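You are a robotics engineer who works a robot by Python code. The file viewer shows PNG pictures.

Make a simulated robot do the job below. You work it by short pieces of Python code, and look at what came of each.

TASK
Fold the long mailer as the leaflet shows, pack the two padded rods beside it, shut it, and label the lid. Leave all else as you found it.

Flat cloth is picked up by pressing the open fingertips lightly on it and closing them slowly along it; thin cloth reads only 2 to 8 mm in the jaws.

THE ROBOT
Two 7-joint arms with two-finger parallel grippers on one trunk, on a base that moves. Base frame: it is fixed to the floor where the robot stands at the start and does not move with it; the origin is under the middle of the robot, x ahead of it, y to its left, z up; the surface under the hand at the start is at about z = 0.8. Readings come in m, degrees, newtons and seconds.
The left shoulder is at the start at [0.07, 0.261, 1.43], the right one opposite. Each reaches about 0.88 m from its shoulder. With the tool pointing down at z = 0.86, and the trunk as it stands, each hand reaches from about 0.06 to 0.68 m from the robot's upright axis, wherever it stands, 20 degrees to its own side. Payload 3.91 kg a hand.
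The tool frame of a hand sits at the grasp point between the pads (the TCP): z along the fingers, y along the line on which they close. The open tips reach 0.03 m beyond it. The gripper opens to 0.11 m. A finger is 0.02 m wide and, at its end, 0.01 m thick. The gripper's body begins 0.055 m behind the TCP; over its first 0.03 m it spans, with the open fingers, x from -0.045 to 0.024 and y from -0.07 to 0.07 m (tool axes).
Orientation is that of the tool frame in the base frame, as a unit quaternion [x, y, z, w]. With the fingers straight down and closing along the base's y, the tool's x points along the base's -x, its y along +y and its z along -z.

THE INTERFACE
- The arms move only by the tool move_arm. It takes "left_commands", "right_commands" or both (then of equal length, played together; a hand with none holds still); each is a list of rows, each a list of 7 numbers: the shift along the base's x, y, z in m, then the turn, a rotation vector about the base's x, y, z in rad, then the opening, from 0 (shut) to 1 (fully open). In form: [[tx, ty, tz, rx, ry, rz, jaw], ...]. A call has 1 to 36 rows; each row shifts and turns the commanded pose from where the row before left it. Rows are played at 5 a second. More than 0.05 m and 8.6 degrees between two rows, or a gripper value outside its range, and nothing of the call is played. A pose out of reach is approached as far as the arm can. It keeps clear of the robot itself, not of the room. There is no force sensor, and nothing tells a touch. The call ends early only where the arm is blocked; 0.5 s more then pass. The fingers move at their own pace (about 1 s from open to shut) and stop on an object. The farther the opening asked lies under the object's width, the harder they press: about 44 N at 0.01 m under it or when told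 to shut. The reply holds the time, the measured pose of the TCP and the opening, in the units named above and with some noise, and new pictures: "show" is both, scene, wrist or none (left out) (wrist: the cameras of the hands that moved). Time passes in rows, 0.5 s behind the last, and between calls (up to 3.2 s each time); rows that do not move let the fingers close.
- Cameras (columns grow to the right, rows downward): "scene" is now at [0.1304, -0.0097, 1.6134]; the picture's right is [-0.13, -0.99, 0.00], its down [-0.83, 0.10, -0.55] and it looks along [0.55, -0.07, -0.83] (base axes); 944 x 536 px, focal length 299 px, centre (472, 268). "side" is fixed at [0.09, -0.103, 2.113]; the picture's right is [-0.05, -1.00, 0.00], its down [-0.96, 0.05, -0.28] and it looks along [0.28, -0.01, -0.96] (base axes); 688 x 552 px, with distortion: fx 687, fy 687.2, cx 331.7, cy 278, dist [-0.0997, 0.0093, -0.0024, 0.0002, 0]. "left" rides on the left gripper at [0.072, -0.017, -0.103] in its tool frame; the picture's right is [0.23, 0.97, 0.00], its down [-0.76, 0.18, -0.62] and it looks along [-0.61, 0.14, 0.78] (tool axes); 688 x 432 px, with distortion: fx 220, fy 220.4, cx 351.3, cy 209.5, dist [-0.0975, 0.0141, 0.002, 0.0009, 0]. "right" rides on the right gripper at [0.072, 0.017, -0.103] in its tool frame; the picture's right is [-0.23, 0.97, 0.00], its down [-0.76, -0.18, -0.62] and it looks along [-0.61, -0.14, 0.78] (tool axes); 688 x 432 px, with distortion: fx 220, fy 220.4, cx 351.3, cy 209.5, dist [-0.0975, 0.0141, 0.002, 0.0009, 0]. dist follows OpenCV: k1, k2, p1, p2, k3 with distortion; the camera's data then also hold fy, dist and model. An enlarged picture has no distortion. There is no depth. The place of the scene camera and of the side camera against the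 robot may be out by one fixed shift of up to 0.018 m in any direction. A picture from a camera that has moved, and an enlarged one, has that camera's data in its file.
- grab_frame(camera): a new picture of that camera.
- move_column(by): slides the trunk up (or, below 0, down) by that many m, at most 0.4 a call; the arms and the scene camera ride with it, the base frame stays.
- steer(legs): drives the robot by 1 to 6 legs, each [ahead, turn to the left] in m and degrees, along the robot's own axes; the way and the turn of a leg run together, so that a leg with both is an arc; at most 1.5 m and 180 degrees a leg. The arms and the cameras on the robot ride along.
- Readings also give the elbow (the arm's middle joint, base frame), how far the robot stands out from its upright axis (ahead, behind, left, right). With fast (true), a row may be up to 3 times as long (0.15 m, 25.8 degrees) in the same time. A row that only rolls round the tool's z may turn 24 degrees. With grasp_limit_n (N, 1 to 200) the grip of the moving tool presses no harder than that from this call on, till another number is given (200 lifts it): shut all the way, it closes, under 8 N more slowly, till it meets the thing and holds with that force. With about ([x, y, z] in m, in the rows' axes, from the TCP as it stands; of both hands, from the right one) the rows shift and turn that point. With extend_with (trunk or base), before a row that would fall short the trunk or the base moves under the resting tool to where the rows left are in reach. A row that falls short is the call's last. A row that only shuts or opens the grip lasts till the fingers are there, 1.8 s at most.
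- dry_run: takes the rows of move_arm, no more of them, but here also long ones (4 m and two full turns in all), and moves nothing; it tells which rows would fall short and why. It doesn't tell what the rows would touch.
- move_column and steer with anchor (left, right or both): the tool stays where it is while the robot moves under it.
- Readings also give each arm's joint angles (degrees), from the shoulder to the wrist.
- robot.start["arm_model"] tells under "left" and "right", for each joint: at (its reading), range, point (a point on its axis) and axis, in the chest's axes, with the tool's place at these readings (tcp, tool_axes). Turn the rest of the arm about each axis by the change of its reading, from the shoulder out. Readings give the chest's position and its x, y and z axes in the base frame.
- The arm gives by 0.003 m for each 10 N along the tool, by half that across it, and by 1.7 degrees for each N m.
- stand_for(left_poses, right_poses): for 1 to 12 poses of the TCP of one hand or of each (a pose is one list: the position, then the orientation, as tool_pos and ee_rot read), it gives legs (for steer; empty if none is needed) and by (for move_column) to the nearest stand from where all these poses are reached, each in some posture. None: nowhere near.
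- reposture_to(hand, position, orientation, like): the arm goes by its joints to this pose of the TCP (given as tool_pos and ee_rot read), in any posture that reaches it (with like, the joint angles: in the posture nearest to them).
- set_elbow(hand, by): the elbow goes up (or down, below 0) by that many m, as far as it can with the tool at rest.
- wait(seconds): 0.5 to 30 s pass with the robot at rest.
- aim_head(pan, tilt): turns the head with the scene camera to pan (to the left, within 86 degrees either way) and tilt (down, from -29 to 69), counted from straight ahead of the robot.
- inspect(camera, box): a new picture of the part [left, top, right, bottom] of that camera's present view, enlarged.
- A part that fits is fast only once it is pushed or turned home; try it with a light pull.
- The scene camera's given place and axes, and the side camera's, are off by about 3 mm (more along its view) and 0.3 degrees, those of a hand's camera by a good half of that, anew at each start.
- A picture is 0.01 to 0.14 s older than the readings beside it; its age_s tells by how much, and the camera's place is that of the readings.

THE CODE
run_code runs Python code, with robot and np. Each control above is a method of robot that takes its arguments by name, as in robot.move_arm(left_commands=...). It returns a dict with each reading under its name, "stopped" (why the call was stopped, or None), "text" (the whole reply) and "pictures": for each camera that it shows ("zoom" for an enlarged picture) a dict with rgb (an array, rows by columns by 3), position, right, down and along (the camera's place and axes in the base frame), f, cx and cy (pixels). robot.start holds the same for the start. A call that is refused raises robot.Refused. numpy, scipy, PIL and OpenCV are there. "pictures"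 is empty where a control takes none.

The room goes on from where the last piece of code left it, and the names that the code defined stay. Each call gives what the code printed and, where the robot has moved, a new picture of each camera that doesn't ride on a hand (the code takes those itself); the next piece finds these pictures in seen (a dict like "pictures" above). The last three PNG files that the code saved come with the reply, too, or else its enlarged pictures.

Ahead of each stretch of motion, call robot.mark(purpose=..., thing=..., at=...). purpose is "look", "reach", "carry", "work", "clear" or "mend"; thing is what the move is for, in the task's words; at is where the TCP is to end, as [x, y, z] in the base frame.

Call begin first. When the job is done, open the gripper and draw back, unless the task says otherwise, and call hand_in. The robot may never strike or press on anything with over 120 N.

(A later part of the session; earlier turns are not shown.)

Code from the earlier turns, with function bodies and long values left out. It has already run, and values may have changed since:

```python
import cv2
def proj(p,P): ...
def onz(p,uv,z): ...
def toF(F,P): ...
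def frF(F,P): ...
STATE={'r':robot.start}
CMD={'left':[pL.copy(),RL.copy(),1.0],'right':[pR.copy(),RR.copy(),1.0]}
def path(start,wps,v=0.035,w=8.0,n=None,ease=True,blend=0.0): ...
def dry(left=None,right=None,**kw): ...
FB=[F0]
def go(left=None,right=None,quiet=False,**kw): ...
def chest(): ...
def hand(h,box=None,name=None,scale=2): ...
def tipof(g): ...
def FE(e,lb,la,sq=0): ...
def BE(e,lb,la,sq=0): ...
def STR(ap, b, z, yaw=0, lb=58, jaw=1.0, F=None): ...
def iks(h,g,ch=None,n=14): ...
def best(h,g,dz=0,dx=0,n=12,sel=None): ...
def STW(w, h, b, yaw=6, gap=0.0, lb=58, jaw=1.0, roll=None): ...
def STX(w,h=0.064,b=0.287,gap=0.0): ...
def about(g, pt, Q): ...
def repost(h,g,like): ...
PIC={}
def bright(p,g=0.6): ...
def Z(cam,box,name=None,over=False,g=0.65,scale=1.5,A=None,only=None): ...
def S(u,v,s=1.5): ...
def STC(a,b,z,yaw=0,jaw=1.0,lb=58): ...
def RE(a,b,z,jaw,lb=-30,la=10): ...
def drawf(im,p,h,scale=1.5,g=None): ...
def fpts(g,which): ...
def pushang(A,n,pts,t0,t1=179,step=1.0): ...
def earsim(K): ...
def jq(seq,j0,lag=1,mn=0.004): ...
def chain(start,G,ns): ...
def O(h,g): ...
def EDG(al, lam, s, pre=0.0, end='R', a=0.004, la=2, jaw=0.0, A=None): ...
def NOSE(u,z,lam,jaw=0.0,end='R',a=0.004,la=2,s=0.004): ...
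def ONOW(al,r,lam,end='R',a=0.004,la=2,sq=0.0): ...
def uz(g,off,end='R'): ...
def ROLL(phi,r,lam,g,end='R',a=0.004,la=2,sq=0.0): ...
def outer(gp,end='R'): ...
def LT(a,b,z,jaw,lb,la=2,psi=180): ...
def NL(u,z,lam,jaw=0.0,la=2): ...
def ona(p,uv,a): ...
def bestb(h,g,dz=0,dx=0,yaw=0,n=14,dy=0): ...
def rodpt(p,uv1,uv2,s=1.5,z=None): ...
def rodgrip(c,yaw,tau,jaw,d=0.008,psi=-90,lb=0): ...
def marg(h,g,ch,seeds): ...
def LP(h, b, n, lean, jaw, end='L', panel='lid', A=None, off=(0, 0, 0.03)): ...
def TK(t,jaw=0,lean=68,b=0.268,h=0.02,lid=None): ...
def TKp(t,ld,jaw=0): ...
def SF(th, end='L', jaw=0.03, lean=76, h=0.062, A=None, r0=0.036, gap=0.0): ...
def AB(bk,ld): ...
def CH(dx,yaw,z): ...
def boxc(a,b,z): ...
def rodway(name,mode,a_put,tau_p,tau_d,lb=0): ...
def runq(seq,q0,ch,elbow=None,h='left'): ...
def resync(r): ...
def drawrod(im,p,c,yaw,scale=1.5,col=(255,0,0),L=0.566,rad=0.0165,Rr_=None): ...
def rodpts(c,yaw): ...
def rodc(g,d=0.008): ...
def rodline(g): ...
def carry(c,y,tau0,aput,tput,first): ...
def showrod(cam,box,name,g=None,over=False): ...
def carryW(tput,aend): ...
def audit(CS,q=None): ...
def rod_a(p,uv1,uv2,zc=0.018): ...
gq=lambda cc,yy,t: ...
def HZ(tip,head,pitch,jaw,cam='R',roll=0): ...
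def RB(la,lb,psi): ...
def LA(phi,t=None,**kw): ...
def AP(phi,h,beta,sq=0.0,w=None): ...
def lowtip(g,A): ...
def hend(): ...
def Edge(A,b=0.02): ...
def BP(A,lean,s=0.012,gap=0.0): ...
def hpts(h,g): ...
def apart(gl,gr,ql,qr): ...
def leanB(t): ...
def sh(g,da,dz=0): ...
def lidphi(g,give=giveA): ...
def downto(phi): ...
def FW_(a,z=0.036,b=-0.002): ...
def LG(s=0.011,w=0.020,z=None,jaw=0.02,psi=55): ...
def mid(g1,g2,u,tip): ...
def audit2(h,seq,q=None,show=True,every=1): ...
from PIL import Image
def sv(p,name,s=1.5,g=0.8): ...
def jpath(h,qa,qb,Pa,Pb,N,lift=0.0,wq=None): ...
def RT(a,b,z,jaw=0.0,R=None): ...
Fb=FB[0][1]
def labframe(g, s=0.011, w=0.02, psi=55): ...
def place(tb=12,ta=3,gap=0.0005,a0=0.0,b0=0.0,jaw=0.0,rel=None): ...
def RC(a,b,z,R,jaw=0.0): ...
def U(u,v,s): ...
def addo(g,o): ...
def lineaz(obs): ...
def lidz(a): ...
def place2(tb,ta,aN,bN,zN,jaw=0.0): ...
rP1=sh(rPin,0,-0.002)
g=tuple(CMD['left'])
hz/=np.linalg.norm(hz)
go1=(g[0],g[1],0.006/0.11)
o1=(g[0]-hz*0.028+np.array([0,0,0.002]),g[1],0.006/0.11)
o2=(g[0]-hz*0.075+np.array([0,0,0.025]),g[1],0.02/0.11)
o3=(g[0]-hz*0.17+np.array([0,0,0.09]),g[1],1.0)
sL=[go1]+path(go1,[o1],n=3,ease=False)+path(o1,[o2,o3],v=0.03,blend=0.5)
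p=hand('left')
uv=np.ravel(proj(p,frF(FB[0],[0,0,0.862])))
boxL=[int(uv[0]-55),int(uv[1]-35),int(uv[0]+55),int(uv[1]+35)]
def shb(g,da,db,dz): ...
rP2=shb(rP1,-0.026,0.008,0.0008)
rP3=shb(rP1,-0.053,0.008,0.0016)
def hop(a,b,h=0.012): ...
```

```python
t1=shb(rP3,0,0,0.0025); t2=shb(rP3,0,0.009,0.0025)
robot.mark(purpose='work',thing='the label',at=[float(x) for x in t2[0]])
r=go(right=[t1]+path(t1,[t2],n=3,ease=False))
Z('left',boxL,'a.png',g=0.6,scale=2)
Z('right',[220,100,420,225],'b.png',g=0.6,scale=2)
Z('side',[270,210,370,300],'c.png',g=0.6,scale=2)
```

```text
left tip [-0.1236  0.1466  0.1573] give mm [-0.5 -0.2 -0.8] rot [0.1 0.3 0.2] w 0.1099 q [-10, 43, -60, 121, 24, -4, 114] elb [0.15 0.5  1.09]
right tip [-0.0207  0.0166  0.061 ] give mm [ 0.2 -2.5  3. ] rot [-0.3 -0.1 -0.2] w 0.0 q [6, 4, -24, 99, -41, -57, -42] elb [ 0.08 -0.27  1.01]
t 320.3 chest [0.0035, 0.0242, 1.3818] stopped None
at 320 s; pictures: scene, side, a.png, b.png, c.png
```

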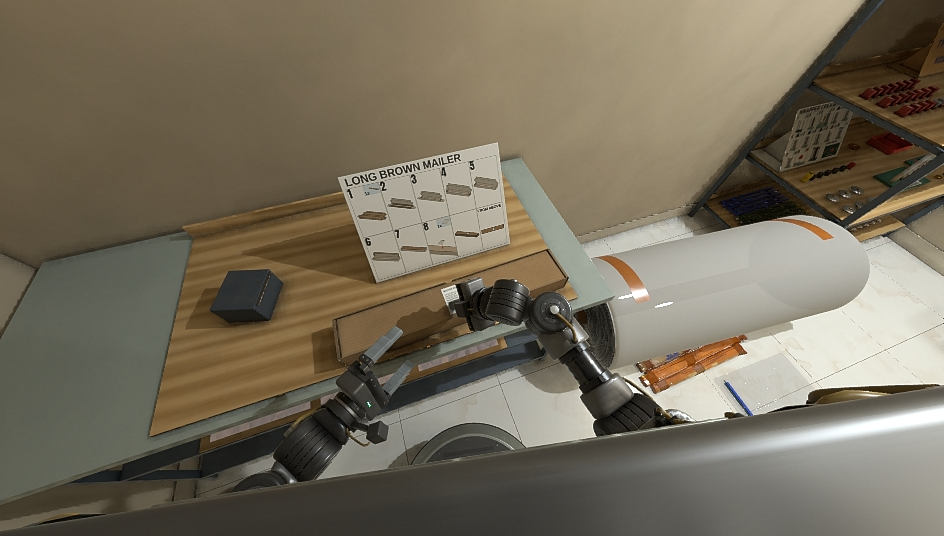

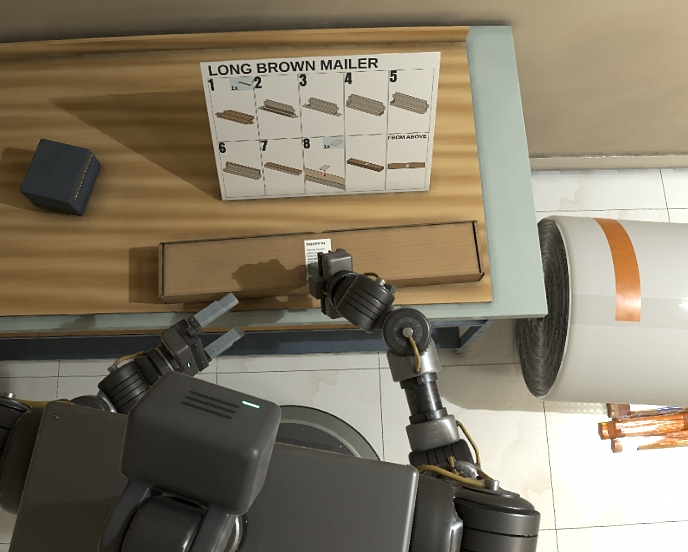

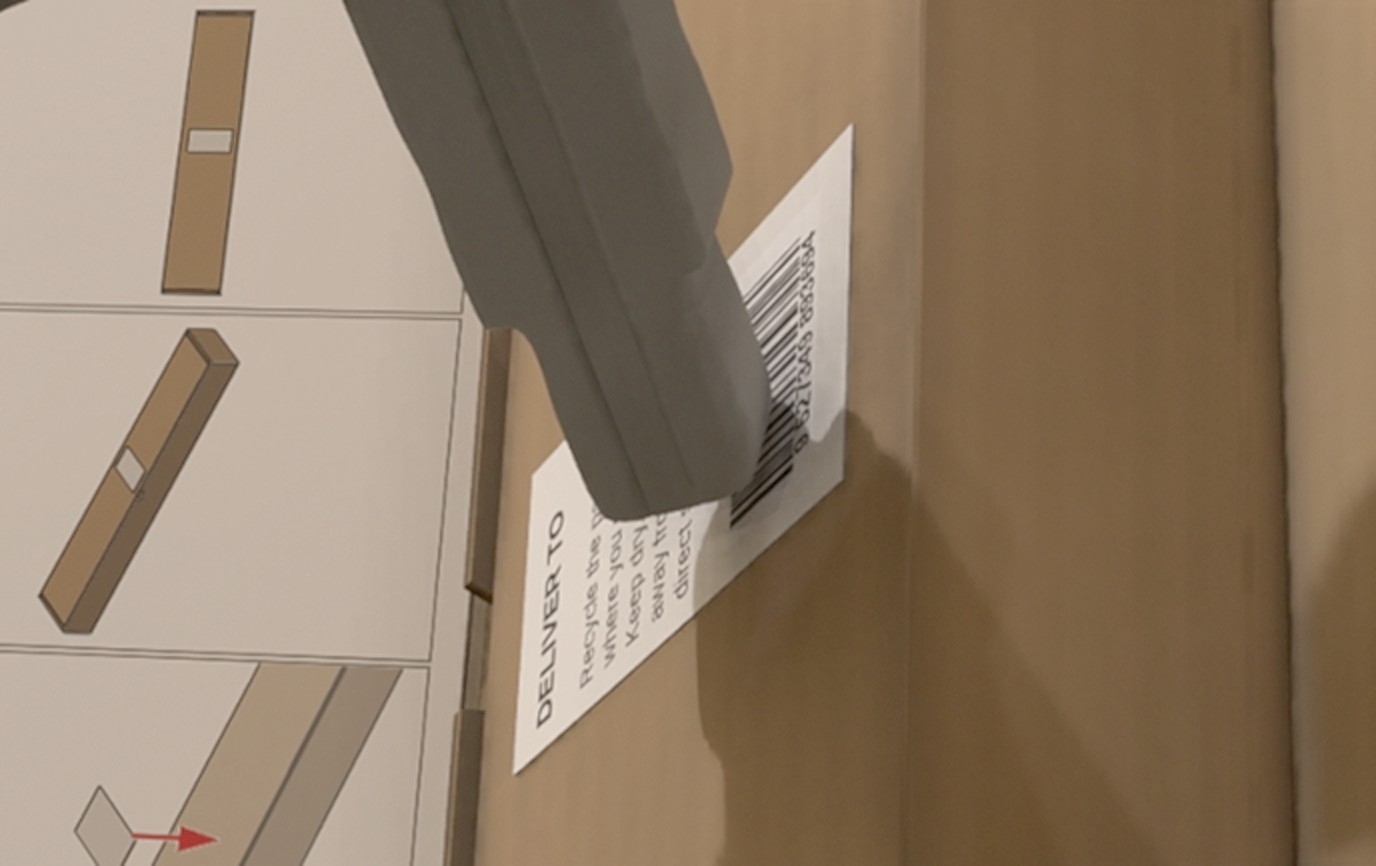

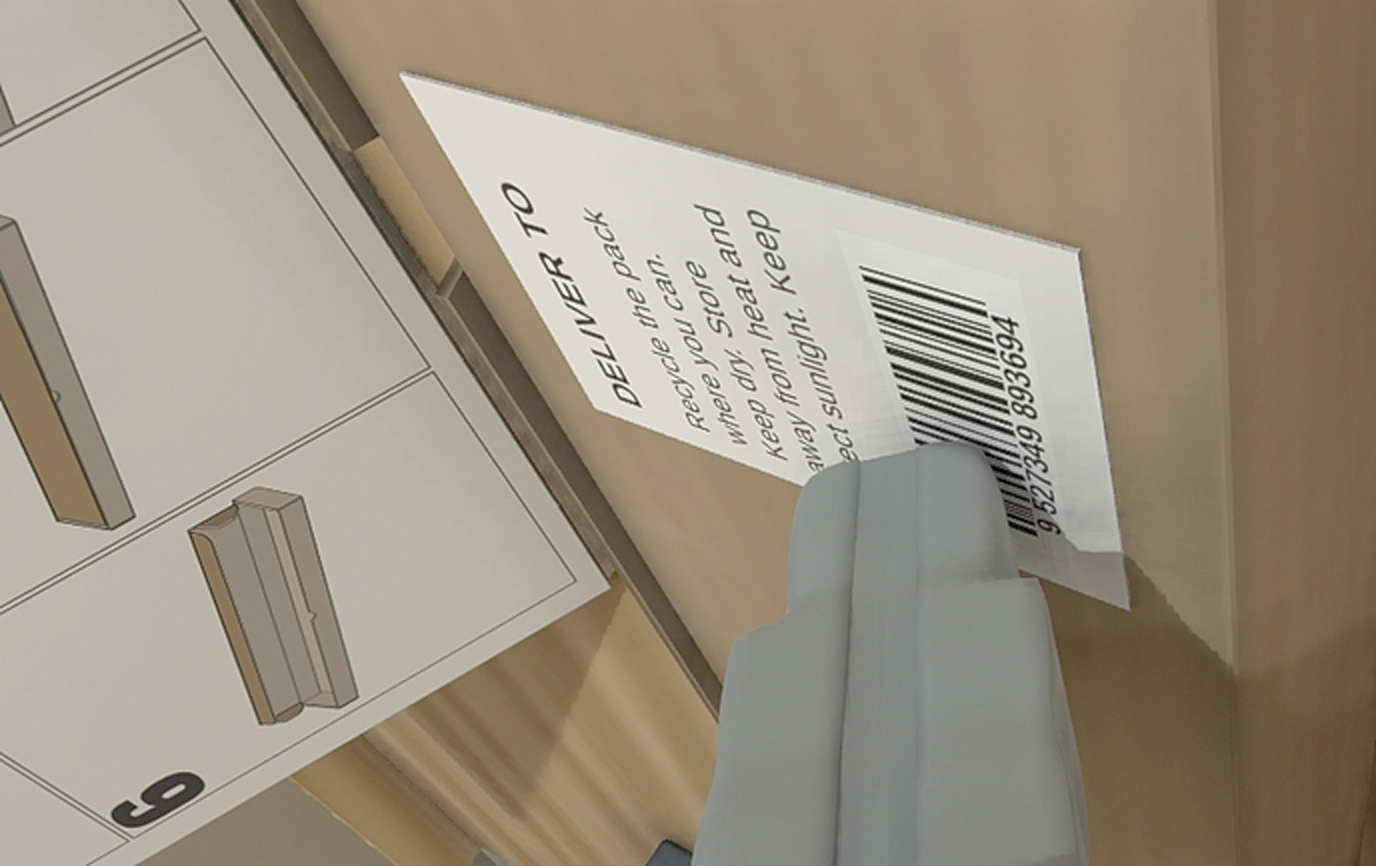

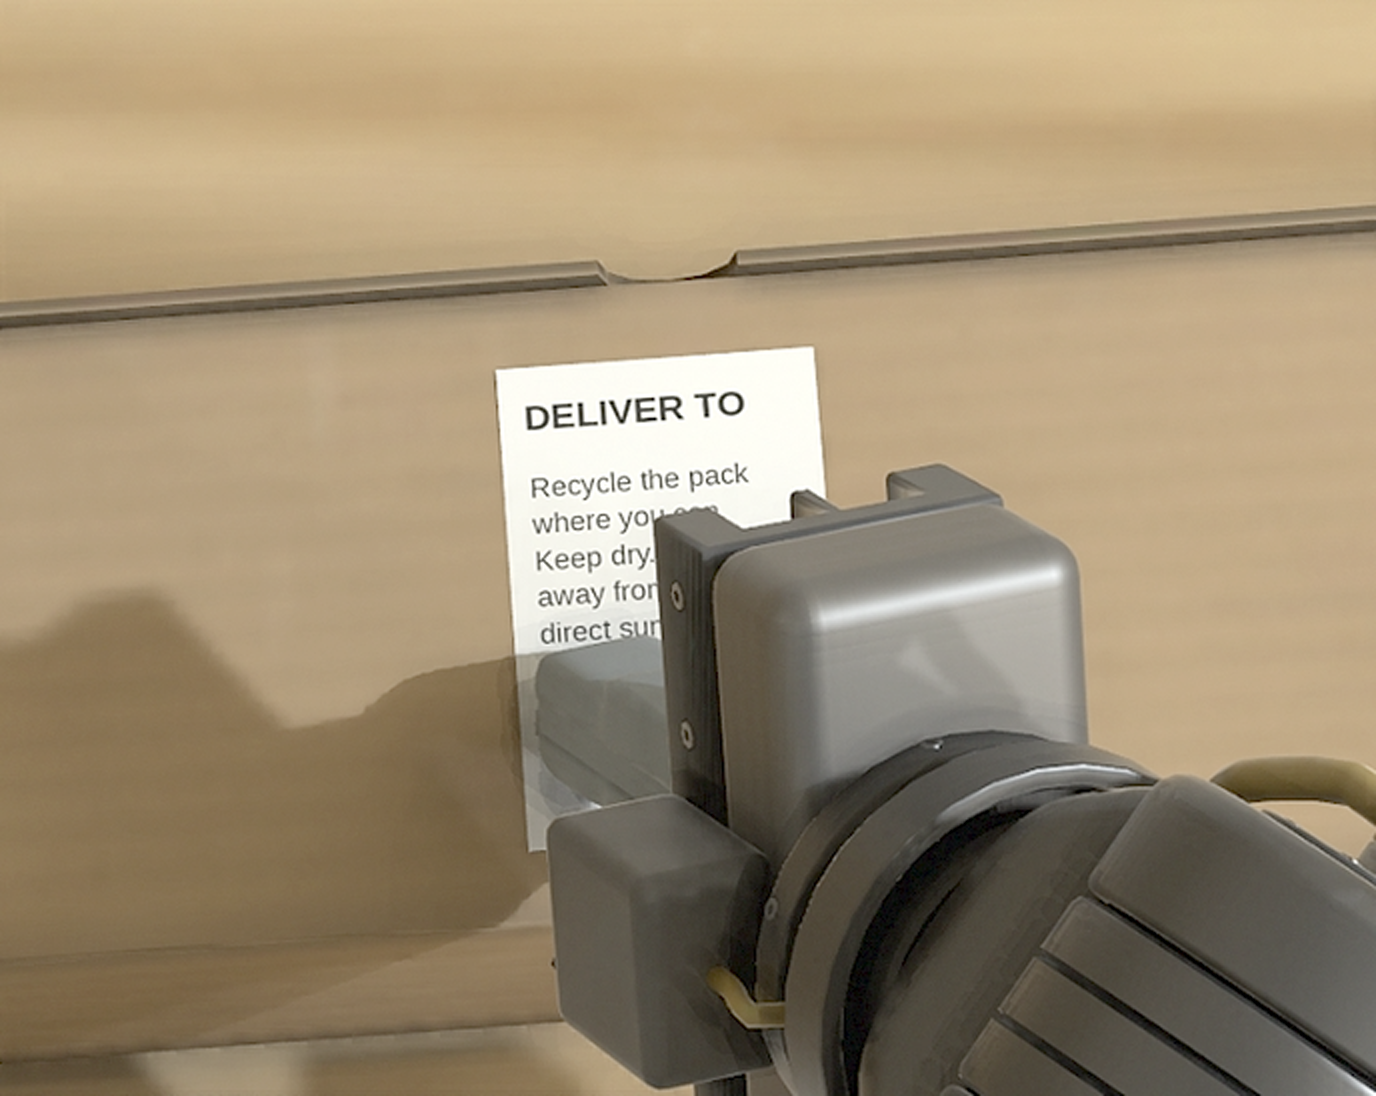

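```python
rc=tuple(CMD['right'])
e1=shb(rc,-0.008,-0.006,0.03)
Rend=Fb@RB(-50,-22,90)
e2=RT(-0.11,-0.11,0.98,jaw=1.0,R=Rend)
sR=path(rc,[e1,e2],v=0.03,blend=0.5)
q=audit2('right',sR)
print(apart(tuple(CMD['left']),e2,np.array(STATE['r']['left_joint angles']),q))
dry(right=sR)
```

```text
0 [ 0.468 -0.079  0.879] f+/lid 7 f-/lid 14 f+/back 21 f-/back 31 | arm box 159 tab 131 [6, 3, -23, 100, -44, -58, -40] 0.0
1 [ 0.461 -0.087  0.898] f+/lid 26 f+/back 29 f-/lid 33 f-/back 39 | arm box 174 tab 131 [6, 3, -20, 104, -53, -61, -34] 0.0
2 [ 0.449 -0.105  0.913] f+/back 34 f+/lid 34 f-/lid 52 f-/back 55 | arm box 192 tab 130 [5, 5, -18, 109, -56, -59, -31] 0.0
3 [ 0.437 -0.124  0.925] f+/back 46 f+/lid 46 f-/lid 71 f-/back 71 | arm box 210 tab 131 [3, 8, -16, 114, -59, -57, -28] 0.0
4 [ 0.425 -0.144  0.938] f+/back 62 f+/lid 62 f-/lid 90 f-/back 90 | arm box 230 tab 133 [1, 11, -13, 118, -61, -54, -26] 0.0
5 [ 0.413 -0.164  0.951] f+/back 78 f+/lid 78 f+/table 109 f-/back 109 | arm box 250 tab 136 [-1, 15, -11, 123, -62, -51, -25] 0.0
6 [ 0.4   -0.183  0.964] f+/back 95 f+/lid 95 f+/table 114 f-/back 130 | arm box 271 tab 141 [-3, 18, -8, 126, -62, -48, -24] 0.0
7 [ 0.39  -0.201  0.975] f+/back 109 f+/lid 109 f+/table 118 f+/base 145 | arm box 290 tab 147 [-5, 20, -6, 129, -61, -45, -24] 0.0
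8 [ 0.385 -0.209  0.98 ] f+/back 115 f+/lid 115 f+/table 120 f+/base 151 | arm box 299 tab 150 [-7, 21, -4, 130, -61, -43, -24] 0.0
(np.float64(0.242), array([-10.1398,  42.9757, -59.687 , 121.3448,  23.2467,  -3.4476, 114.3055]), array([ -6.5747,  21.4171,  -4.3563, 130.3054, -60.9116, -43.1585, -24.1818]))
right n 9 max step 0.0266 2.4
every row is in reach
at 320 s; pictures: scene, side
```

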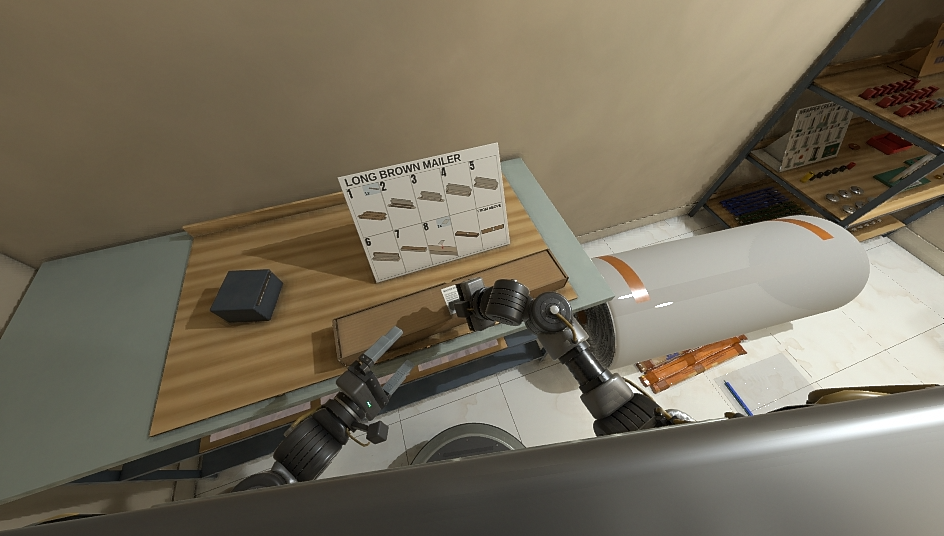

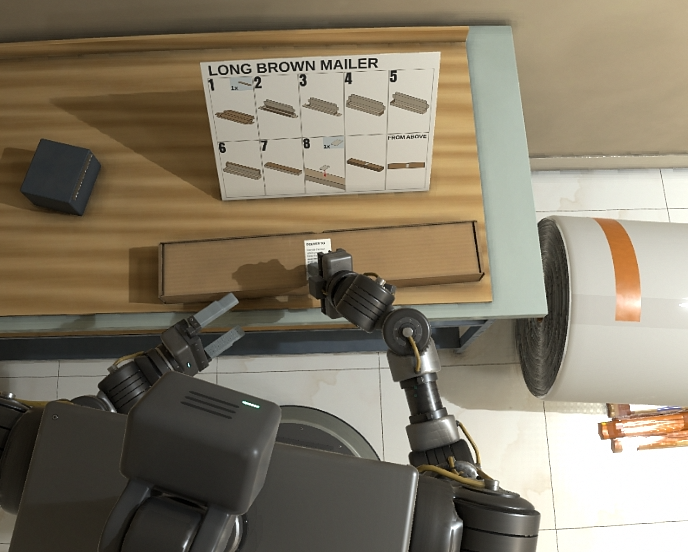

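```python
robot.mark(purpose='clear',thing='the labelled mailer',at=[float(x) for x in e2[0]])
r=go(right=sR)
Z('left',boxL,'a.png',g=0.6,scale=2)
PIC['fS']=Z('side',[150,200,500,320],'b.png',g=0.7,scale=2)
PIC['fC']=Z('scene',[320,230,590,380],'c.png',g=0.7,scale=1.5)
```

```text
left tip [-0.1228  0.1469  0.157 ] give mm [ 0.3  0.1 -1.2] rot [0.1 0.3 0.2] w 0.1099 q [-10, 43, -60, 121, 24, -4, 114] elb [0.15 0.5  1.09]
right tip [-0.1109 -0.1082  0.1696] give mm [-0.9  1.9  0.4] rot [-0.3 -0.  -0. ] w 0.11 q [-7, 20, -3, 131, -63, -44, -24] elb [-0.03 -0.37  1.02]
t 322.4 chest [0.005, 0.0246, 1.3809] stopped None
at 322 s; pictures: scene, side, a.png, b.png, c.png
```

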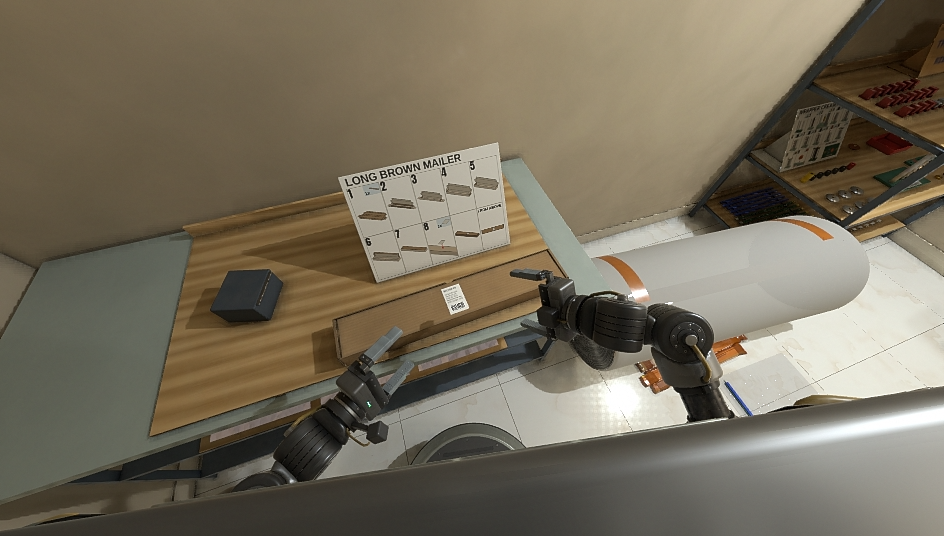

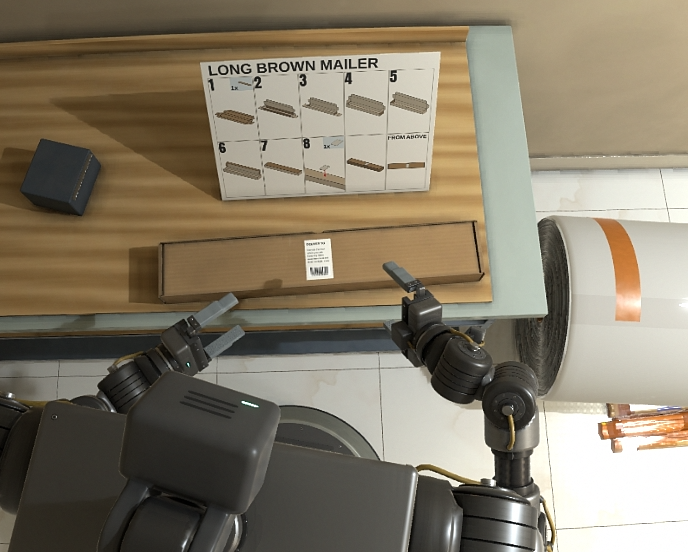

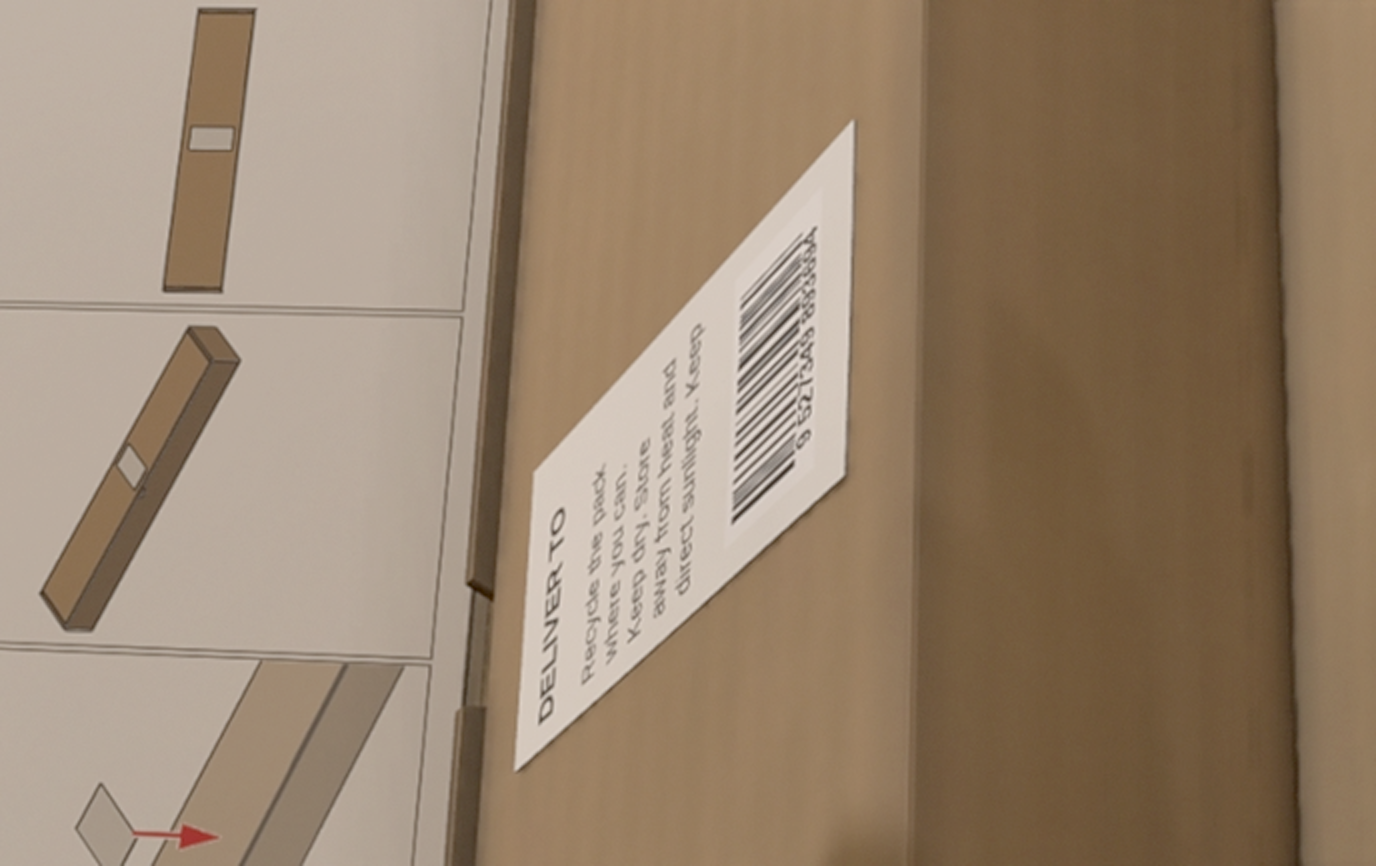

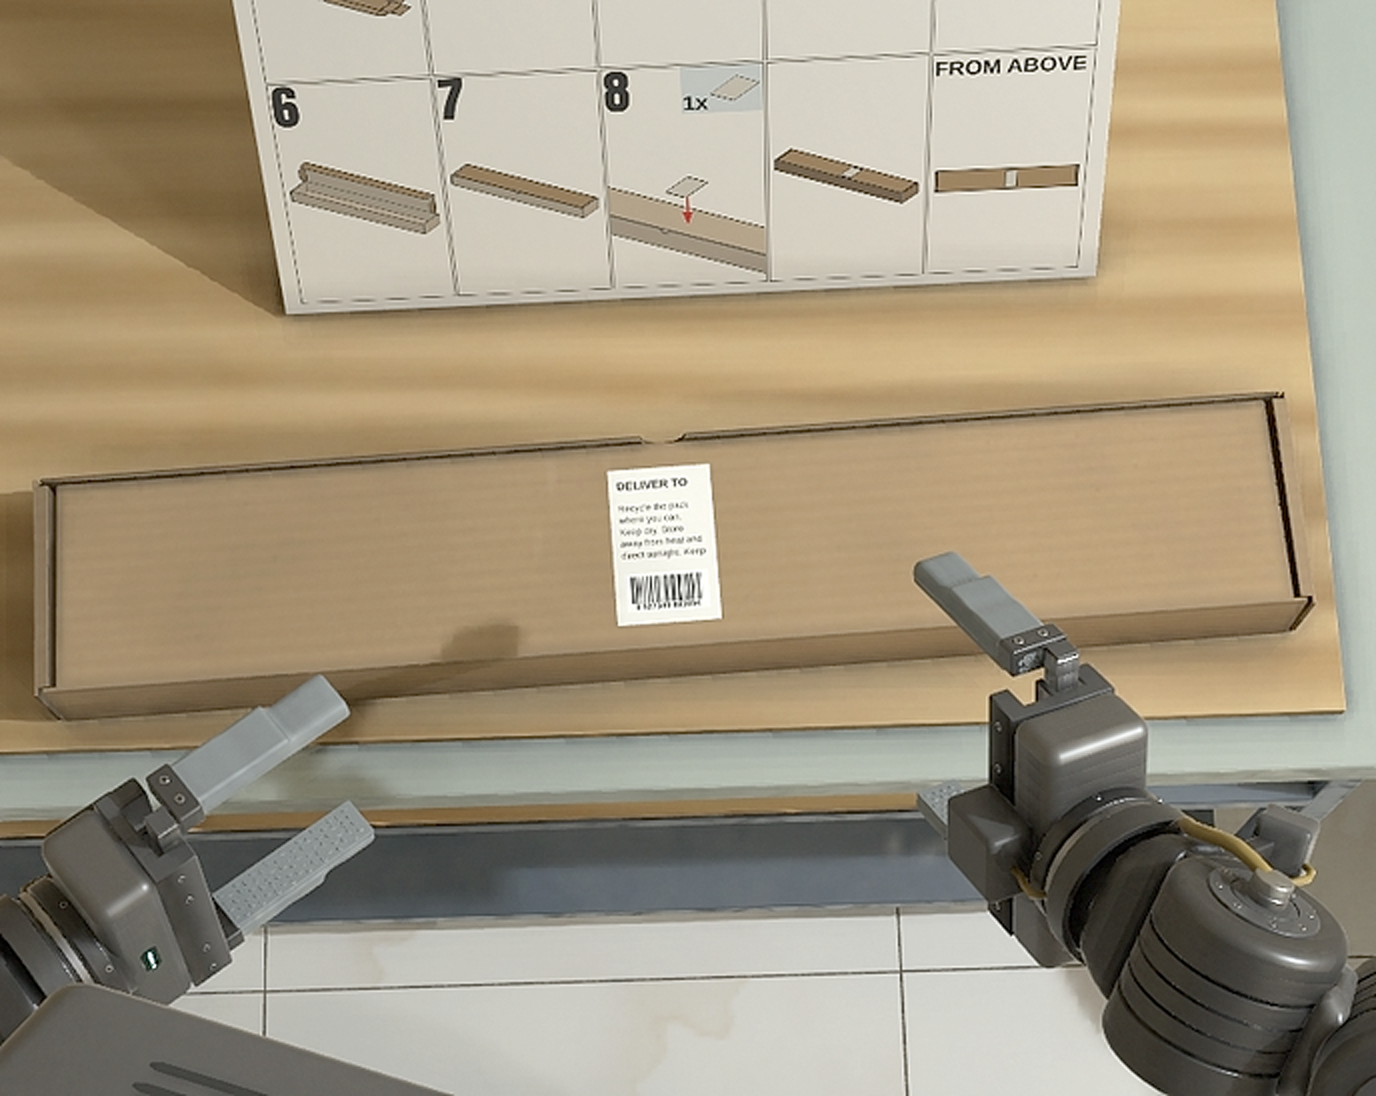

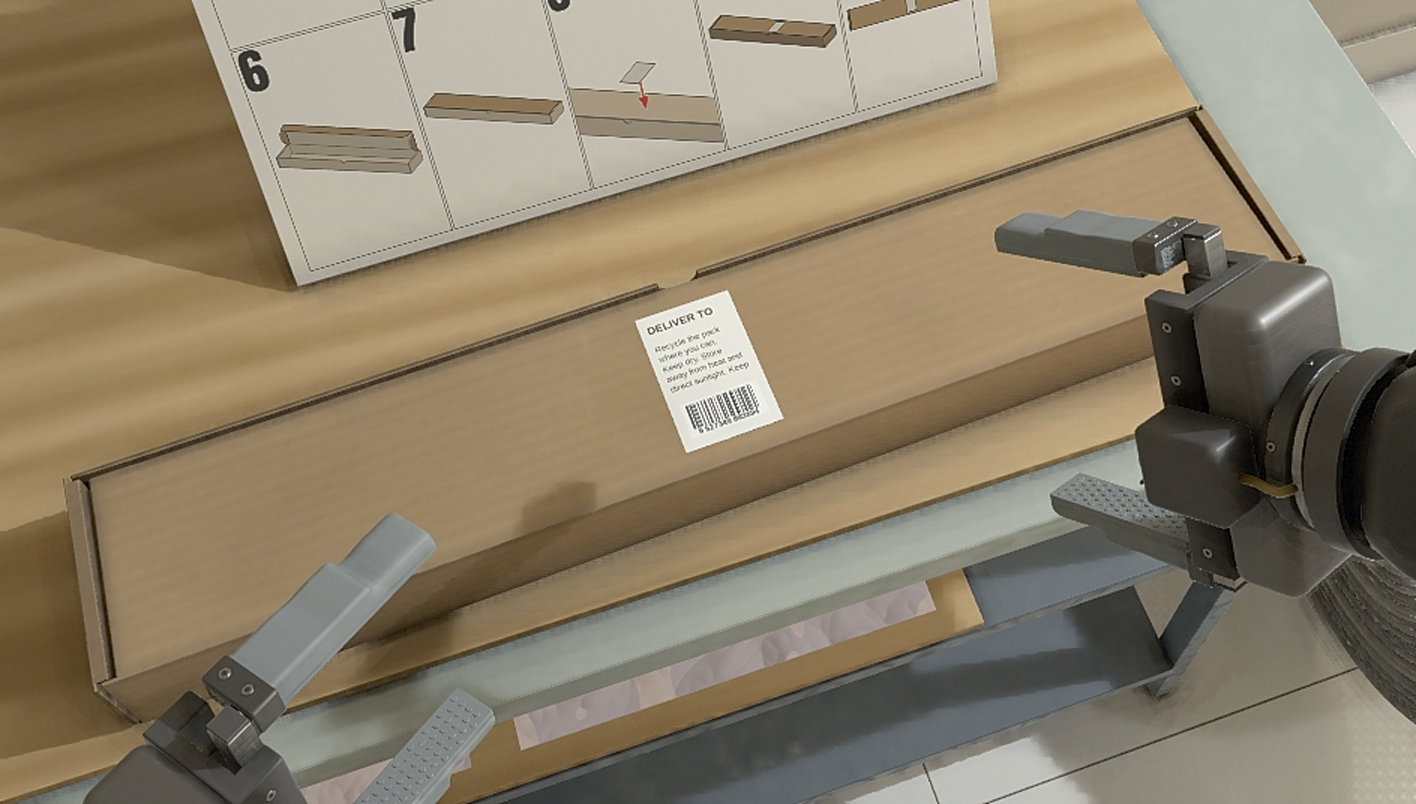

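```python
p=PIC['fS']; C=np.array([toF(FB[0],onz(p,U(*uv,2),0.861)) for uv in((607,471),(709,464),(722,618),(617,626))]); print(C.round(4),C.mean(0).round(4))
Lc=np.array([toF(FB[0],onz(p,U(*uv,2),0.861)) for uv in((57,488),(1266,400),(1298,598),(55,687))]); print(Lc.round(4),Lc.mean(0).round(4))
a=Z('side',[125,220,205,320],g=0.6); b=Z('side',[435,200,515,300],g=0.6)
im=np.hstack([bright(a,0.6)['rgb'],bright(b,0.6)['rgb']]); Image.fromarray(cv2.resize(im,None,fx=1.4,fy=1.4,interpolation=cv2.INTER_CUBIC)).save('a.png')
s0=robot.start['pictures']['side']['rgb']; s1=robot.grab_frame(camera='side')['pictures']['side']['rgb']
Image.fromarray(np.hstack([s0,s1])).save('b.png')
hand('right',name='c.png')
```

```text
[[ 0.0387  0.0284  0.861 ]
 [ 0.0385 -0.0217  0.861 ]
 [-0.0404 -0.0222  0.861 ]
 [-0.0406  0.0286  0.861 ]] [-0.001   0.0033  0.861 ]
[[ 0.0501  0.2974  0.861 ]
 [ 0.0512 -0.2985  0.861 ]
 [-0.0512 -0.3005  0.861 ]
 [-0.0507  0.299   0.861 ]] [-0.0002 -0.0006  0.861 ]
at 322 s; pictures: a.png, b.png, c.png
```

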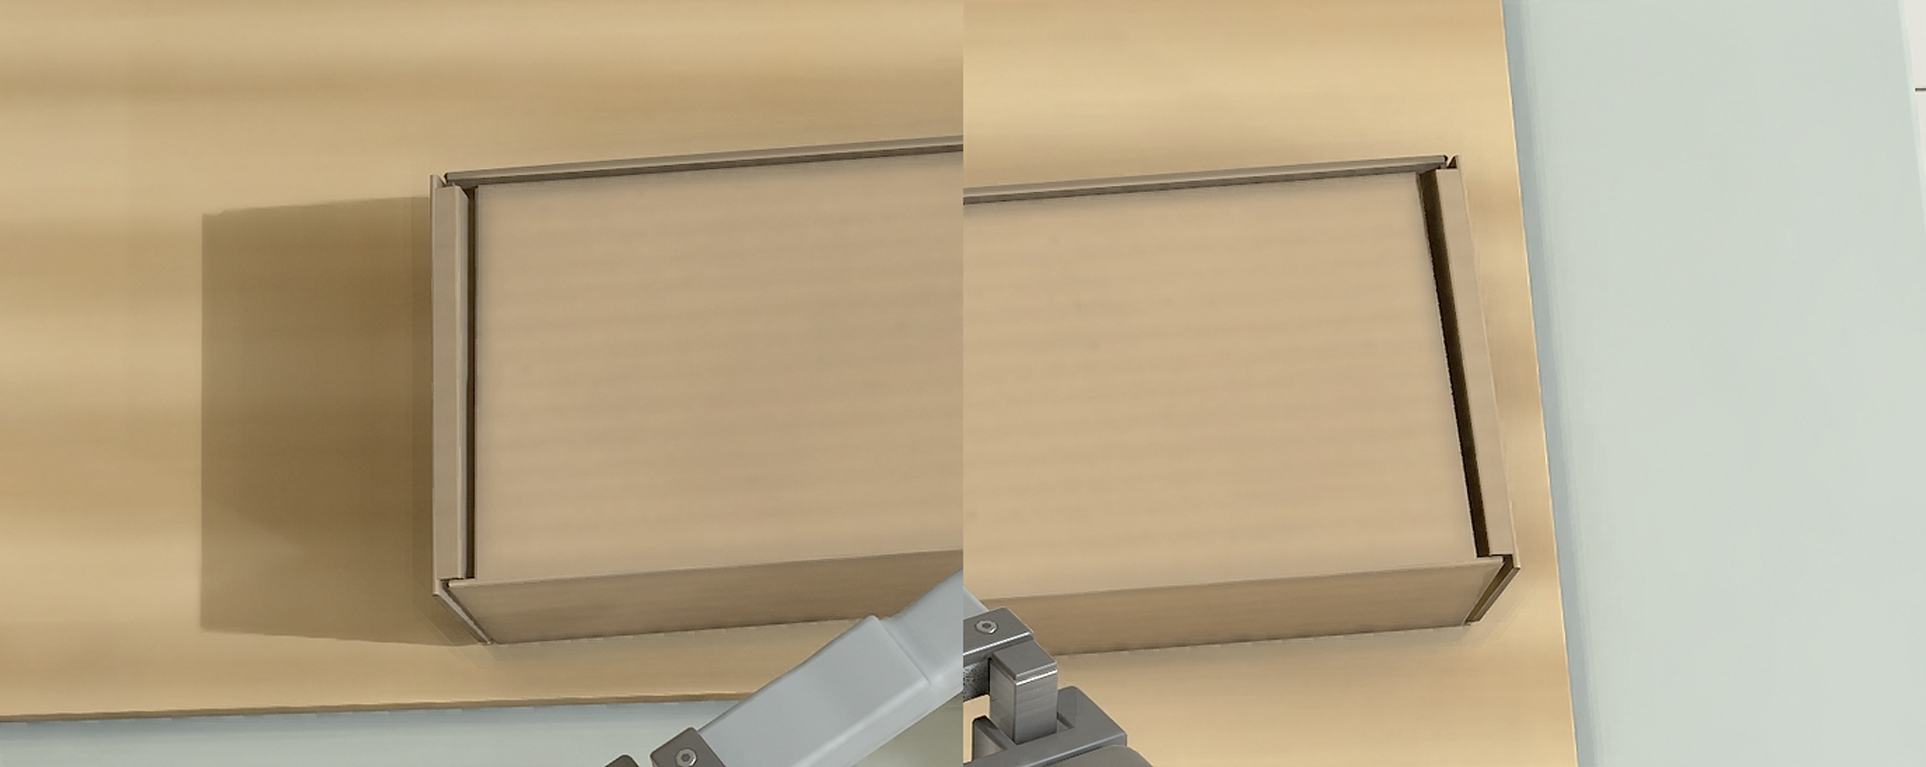

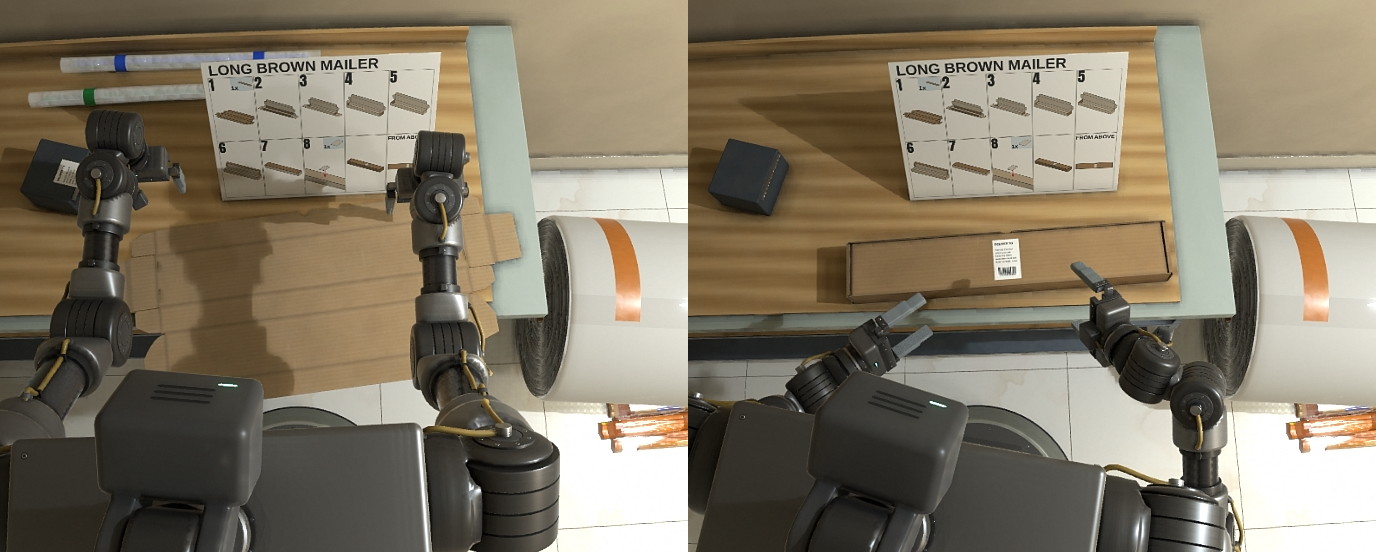

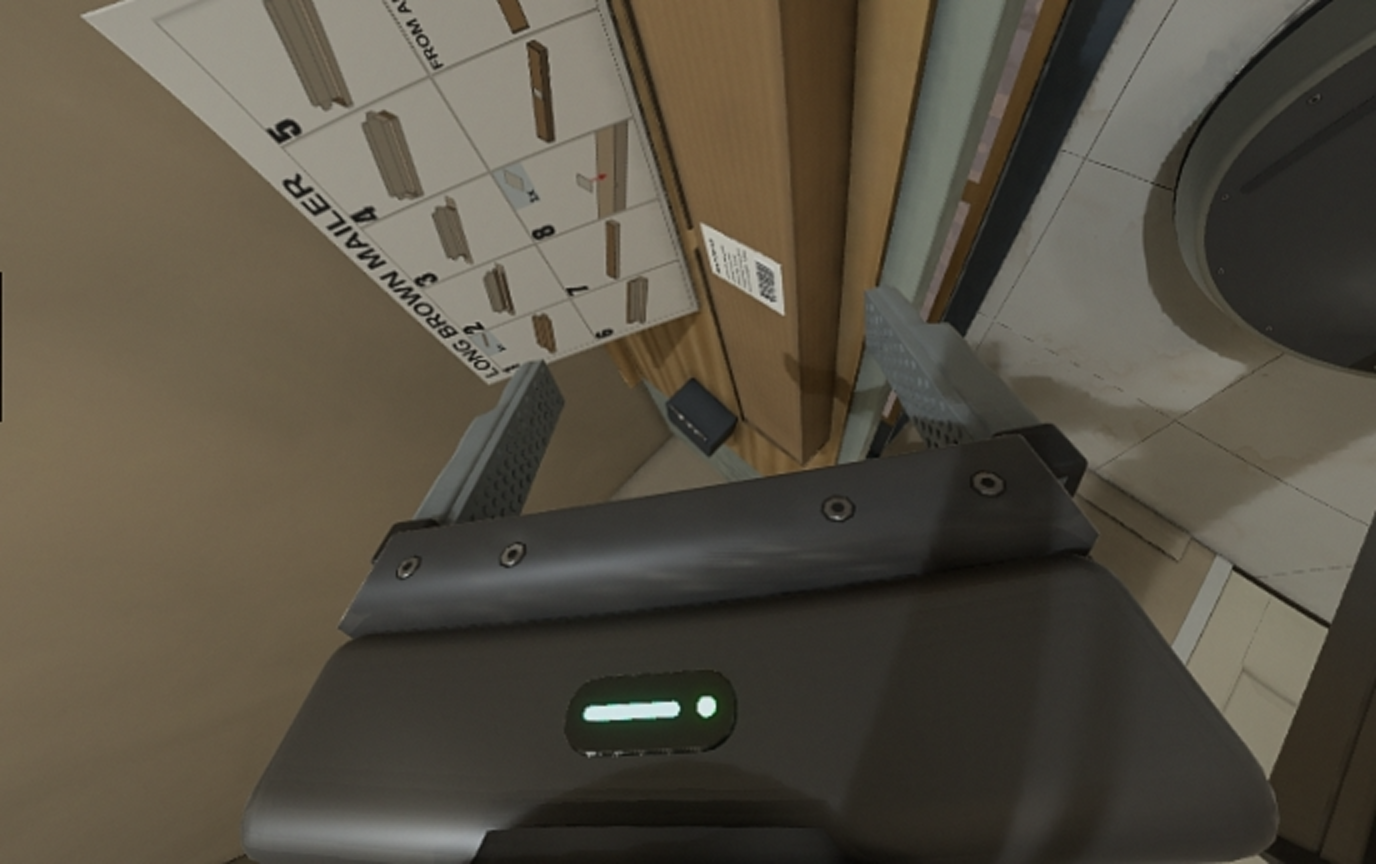

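Request:
hand_in()

```text
Handed in.
```

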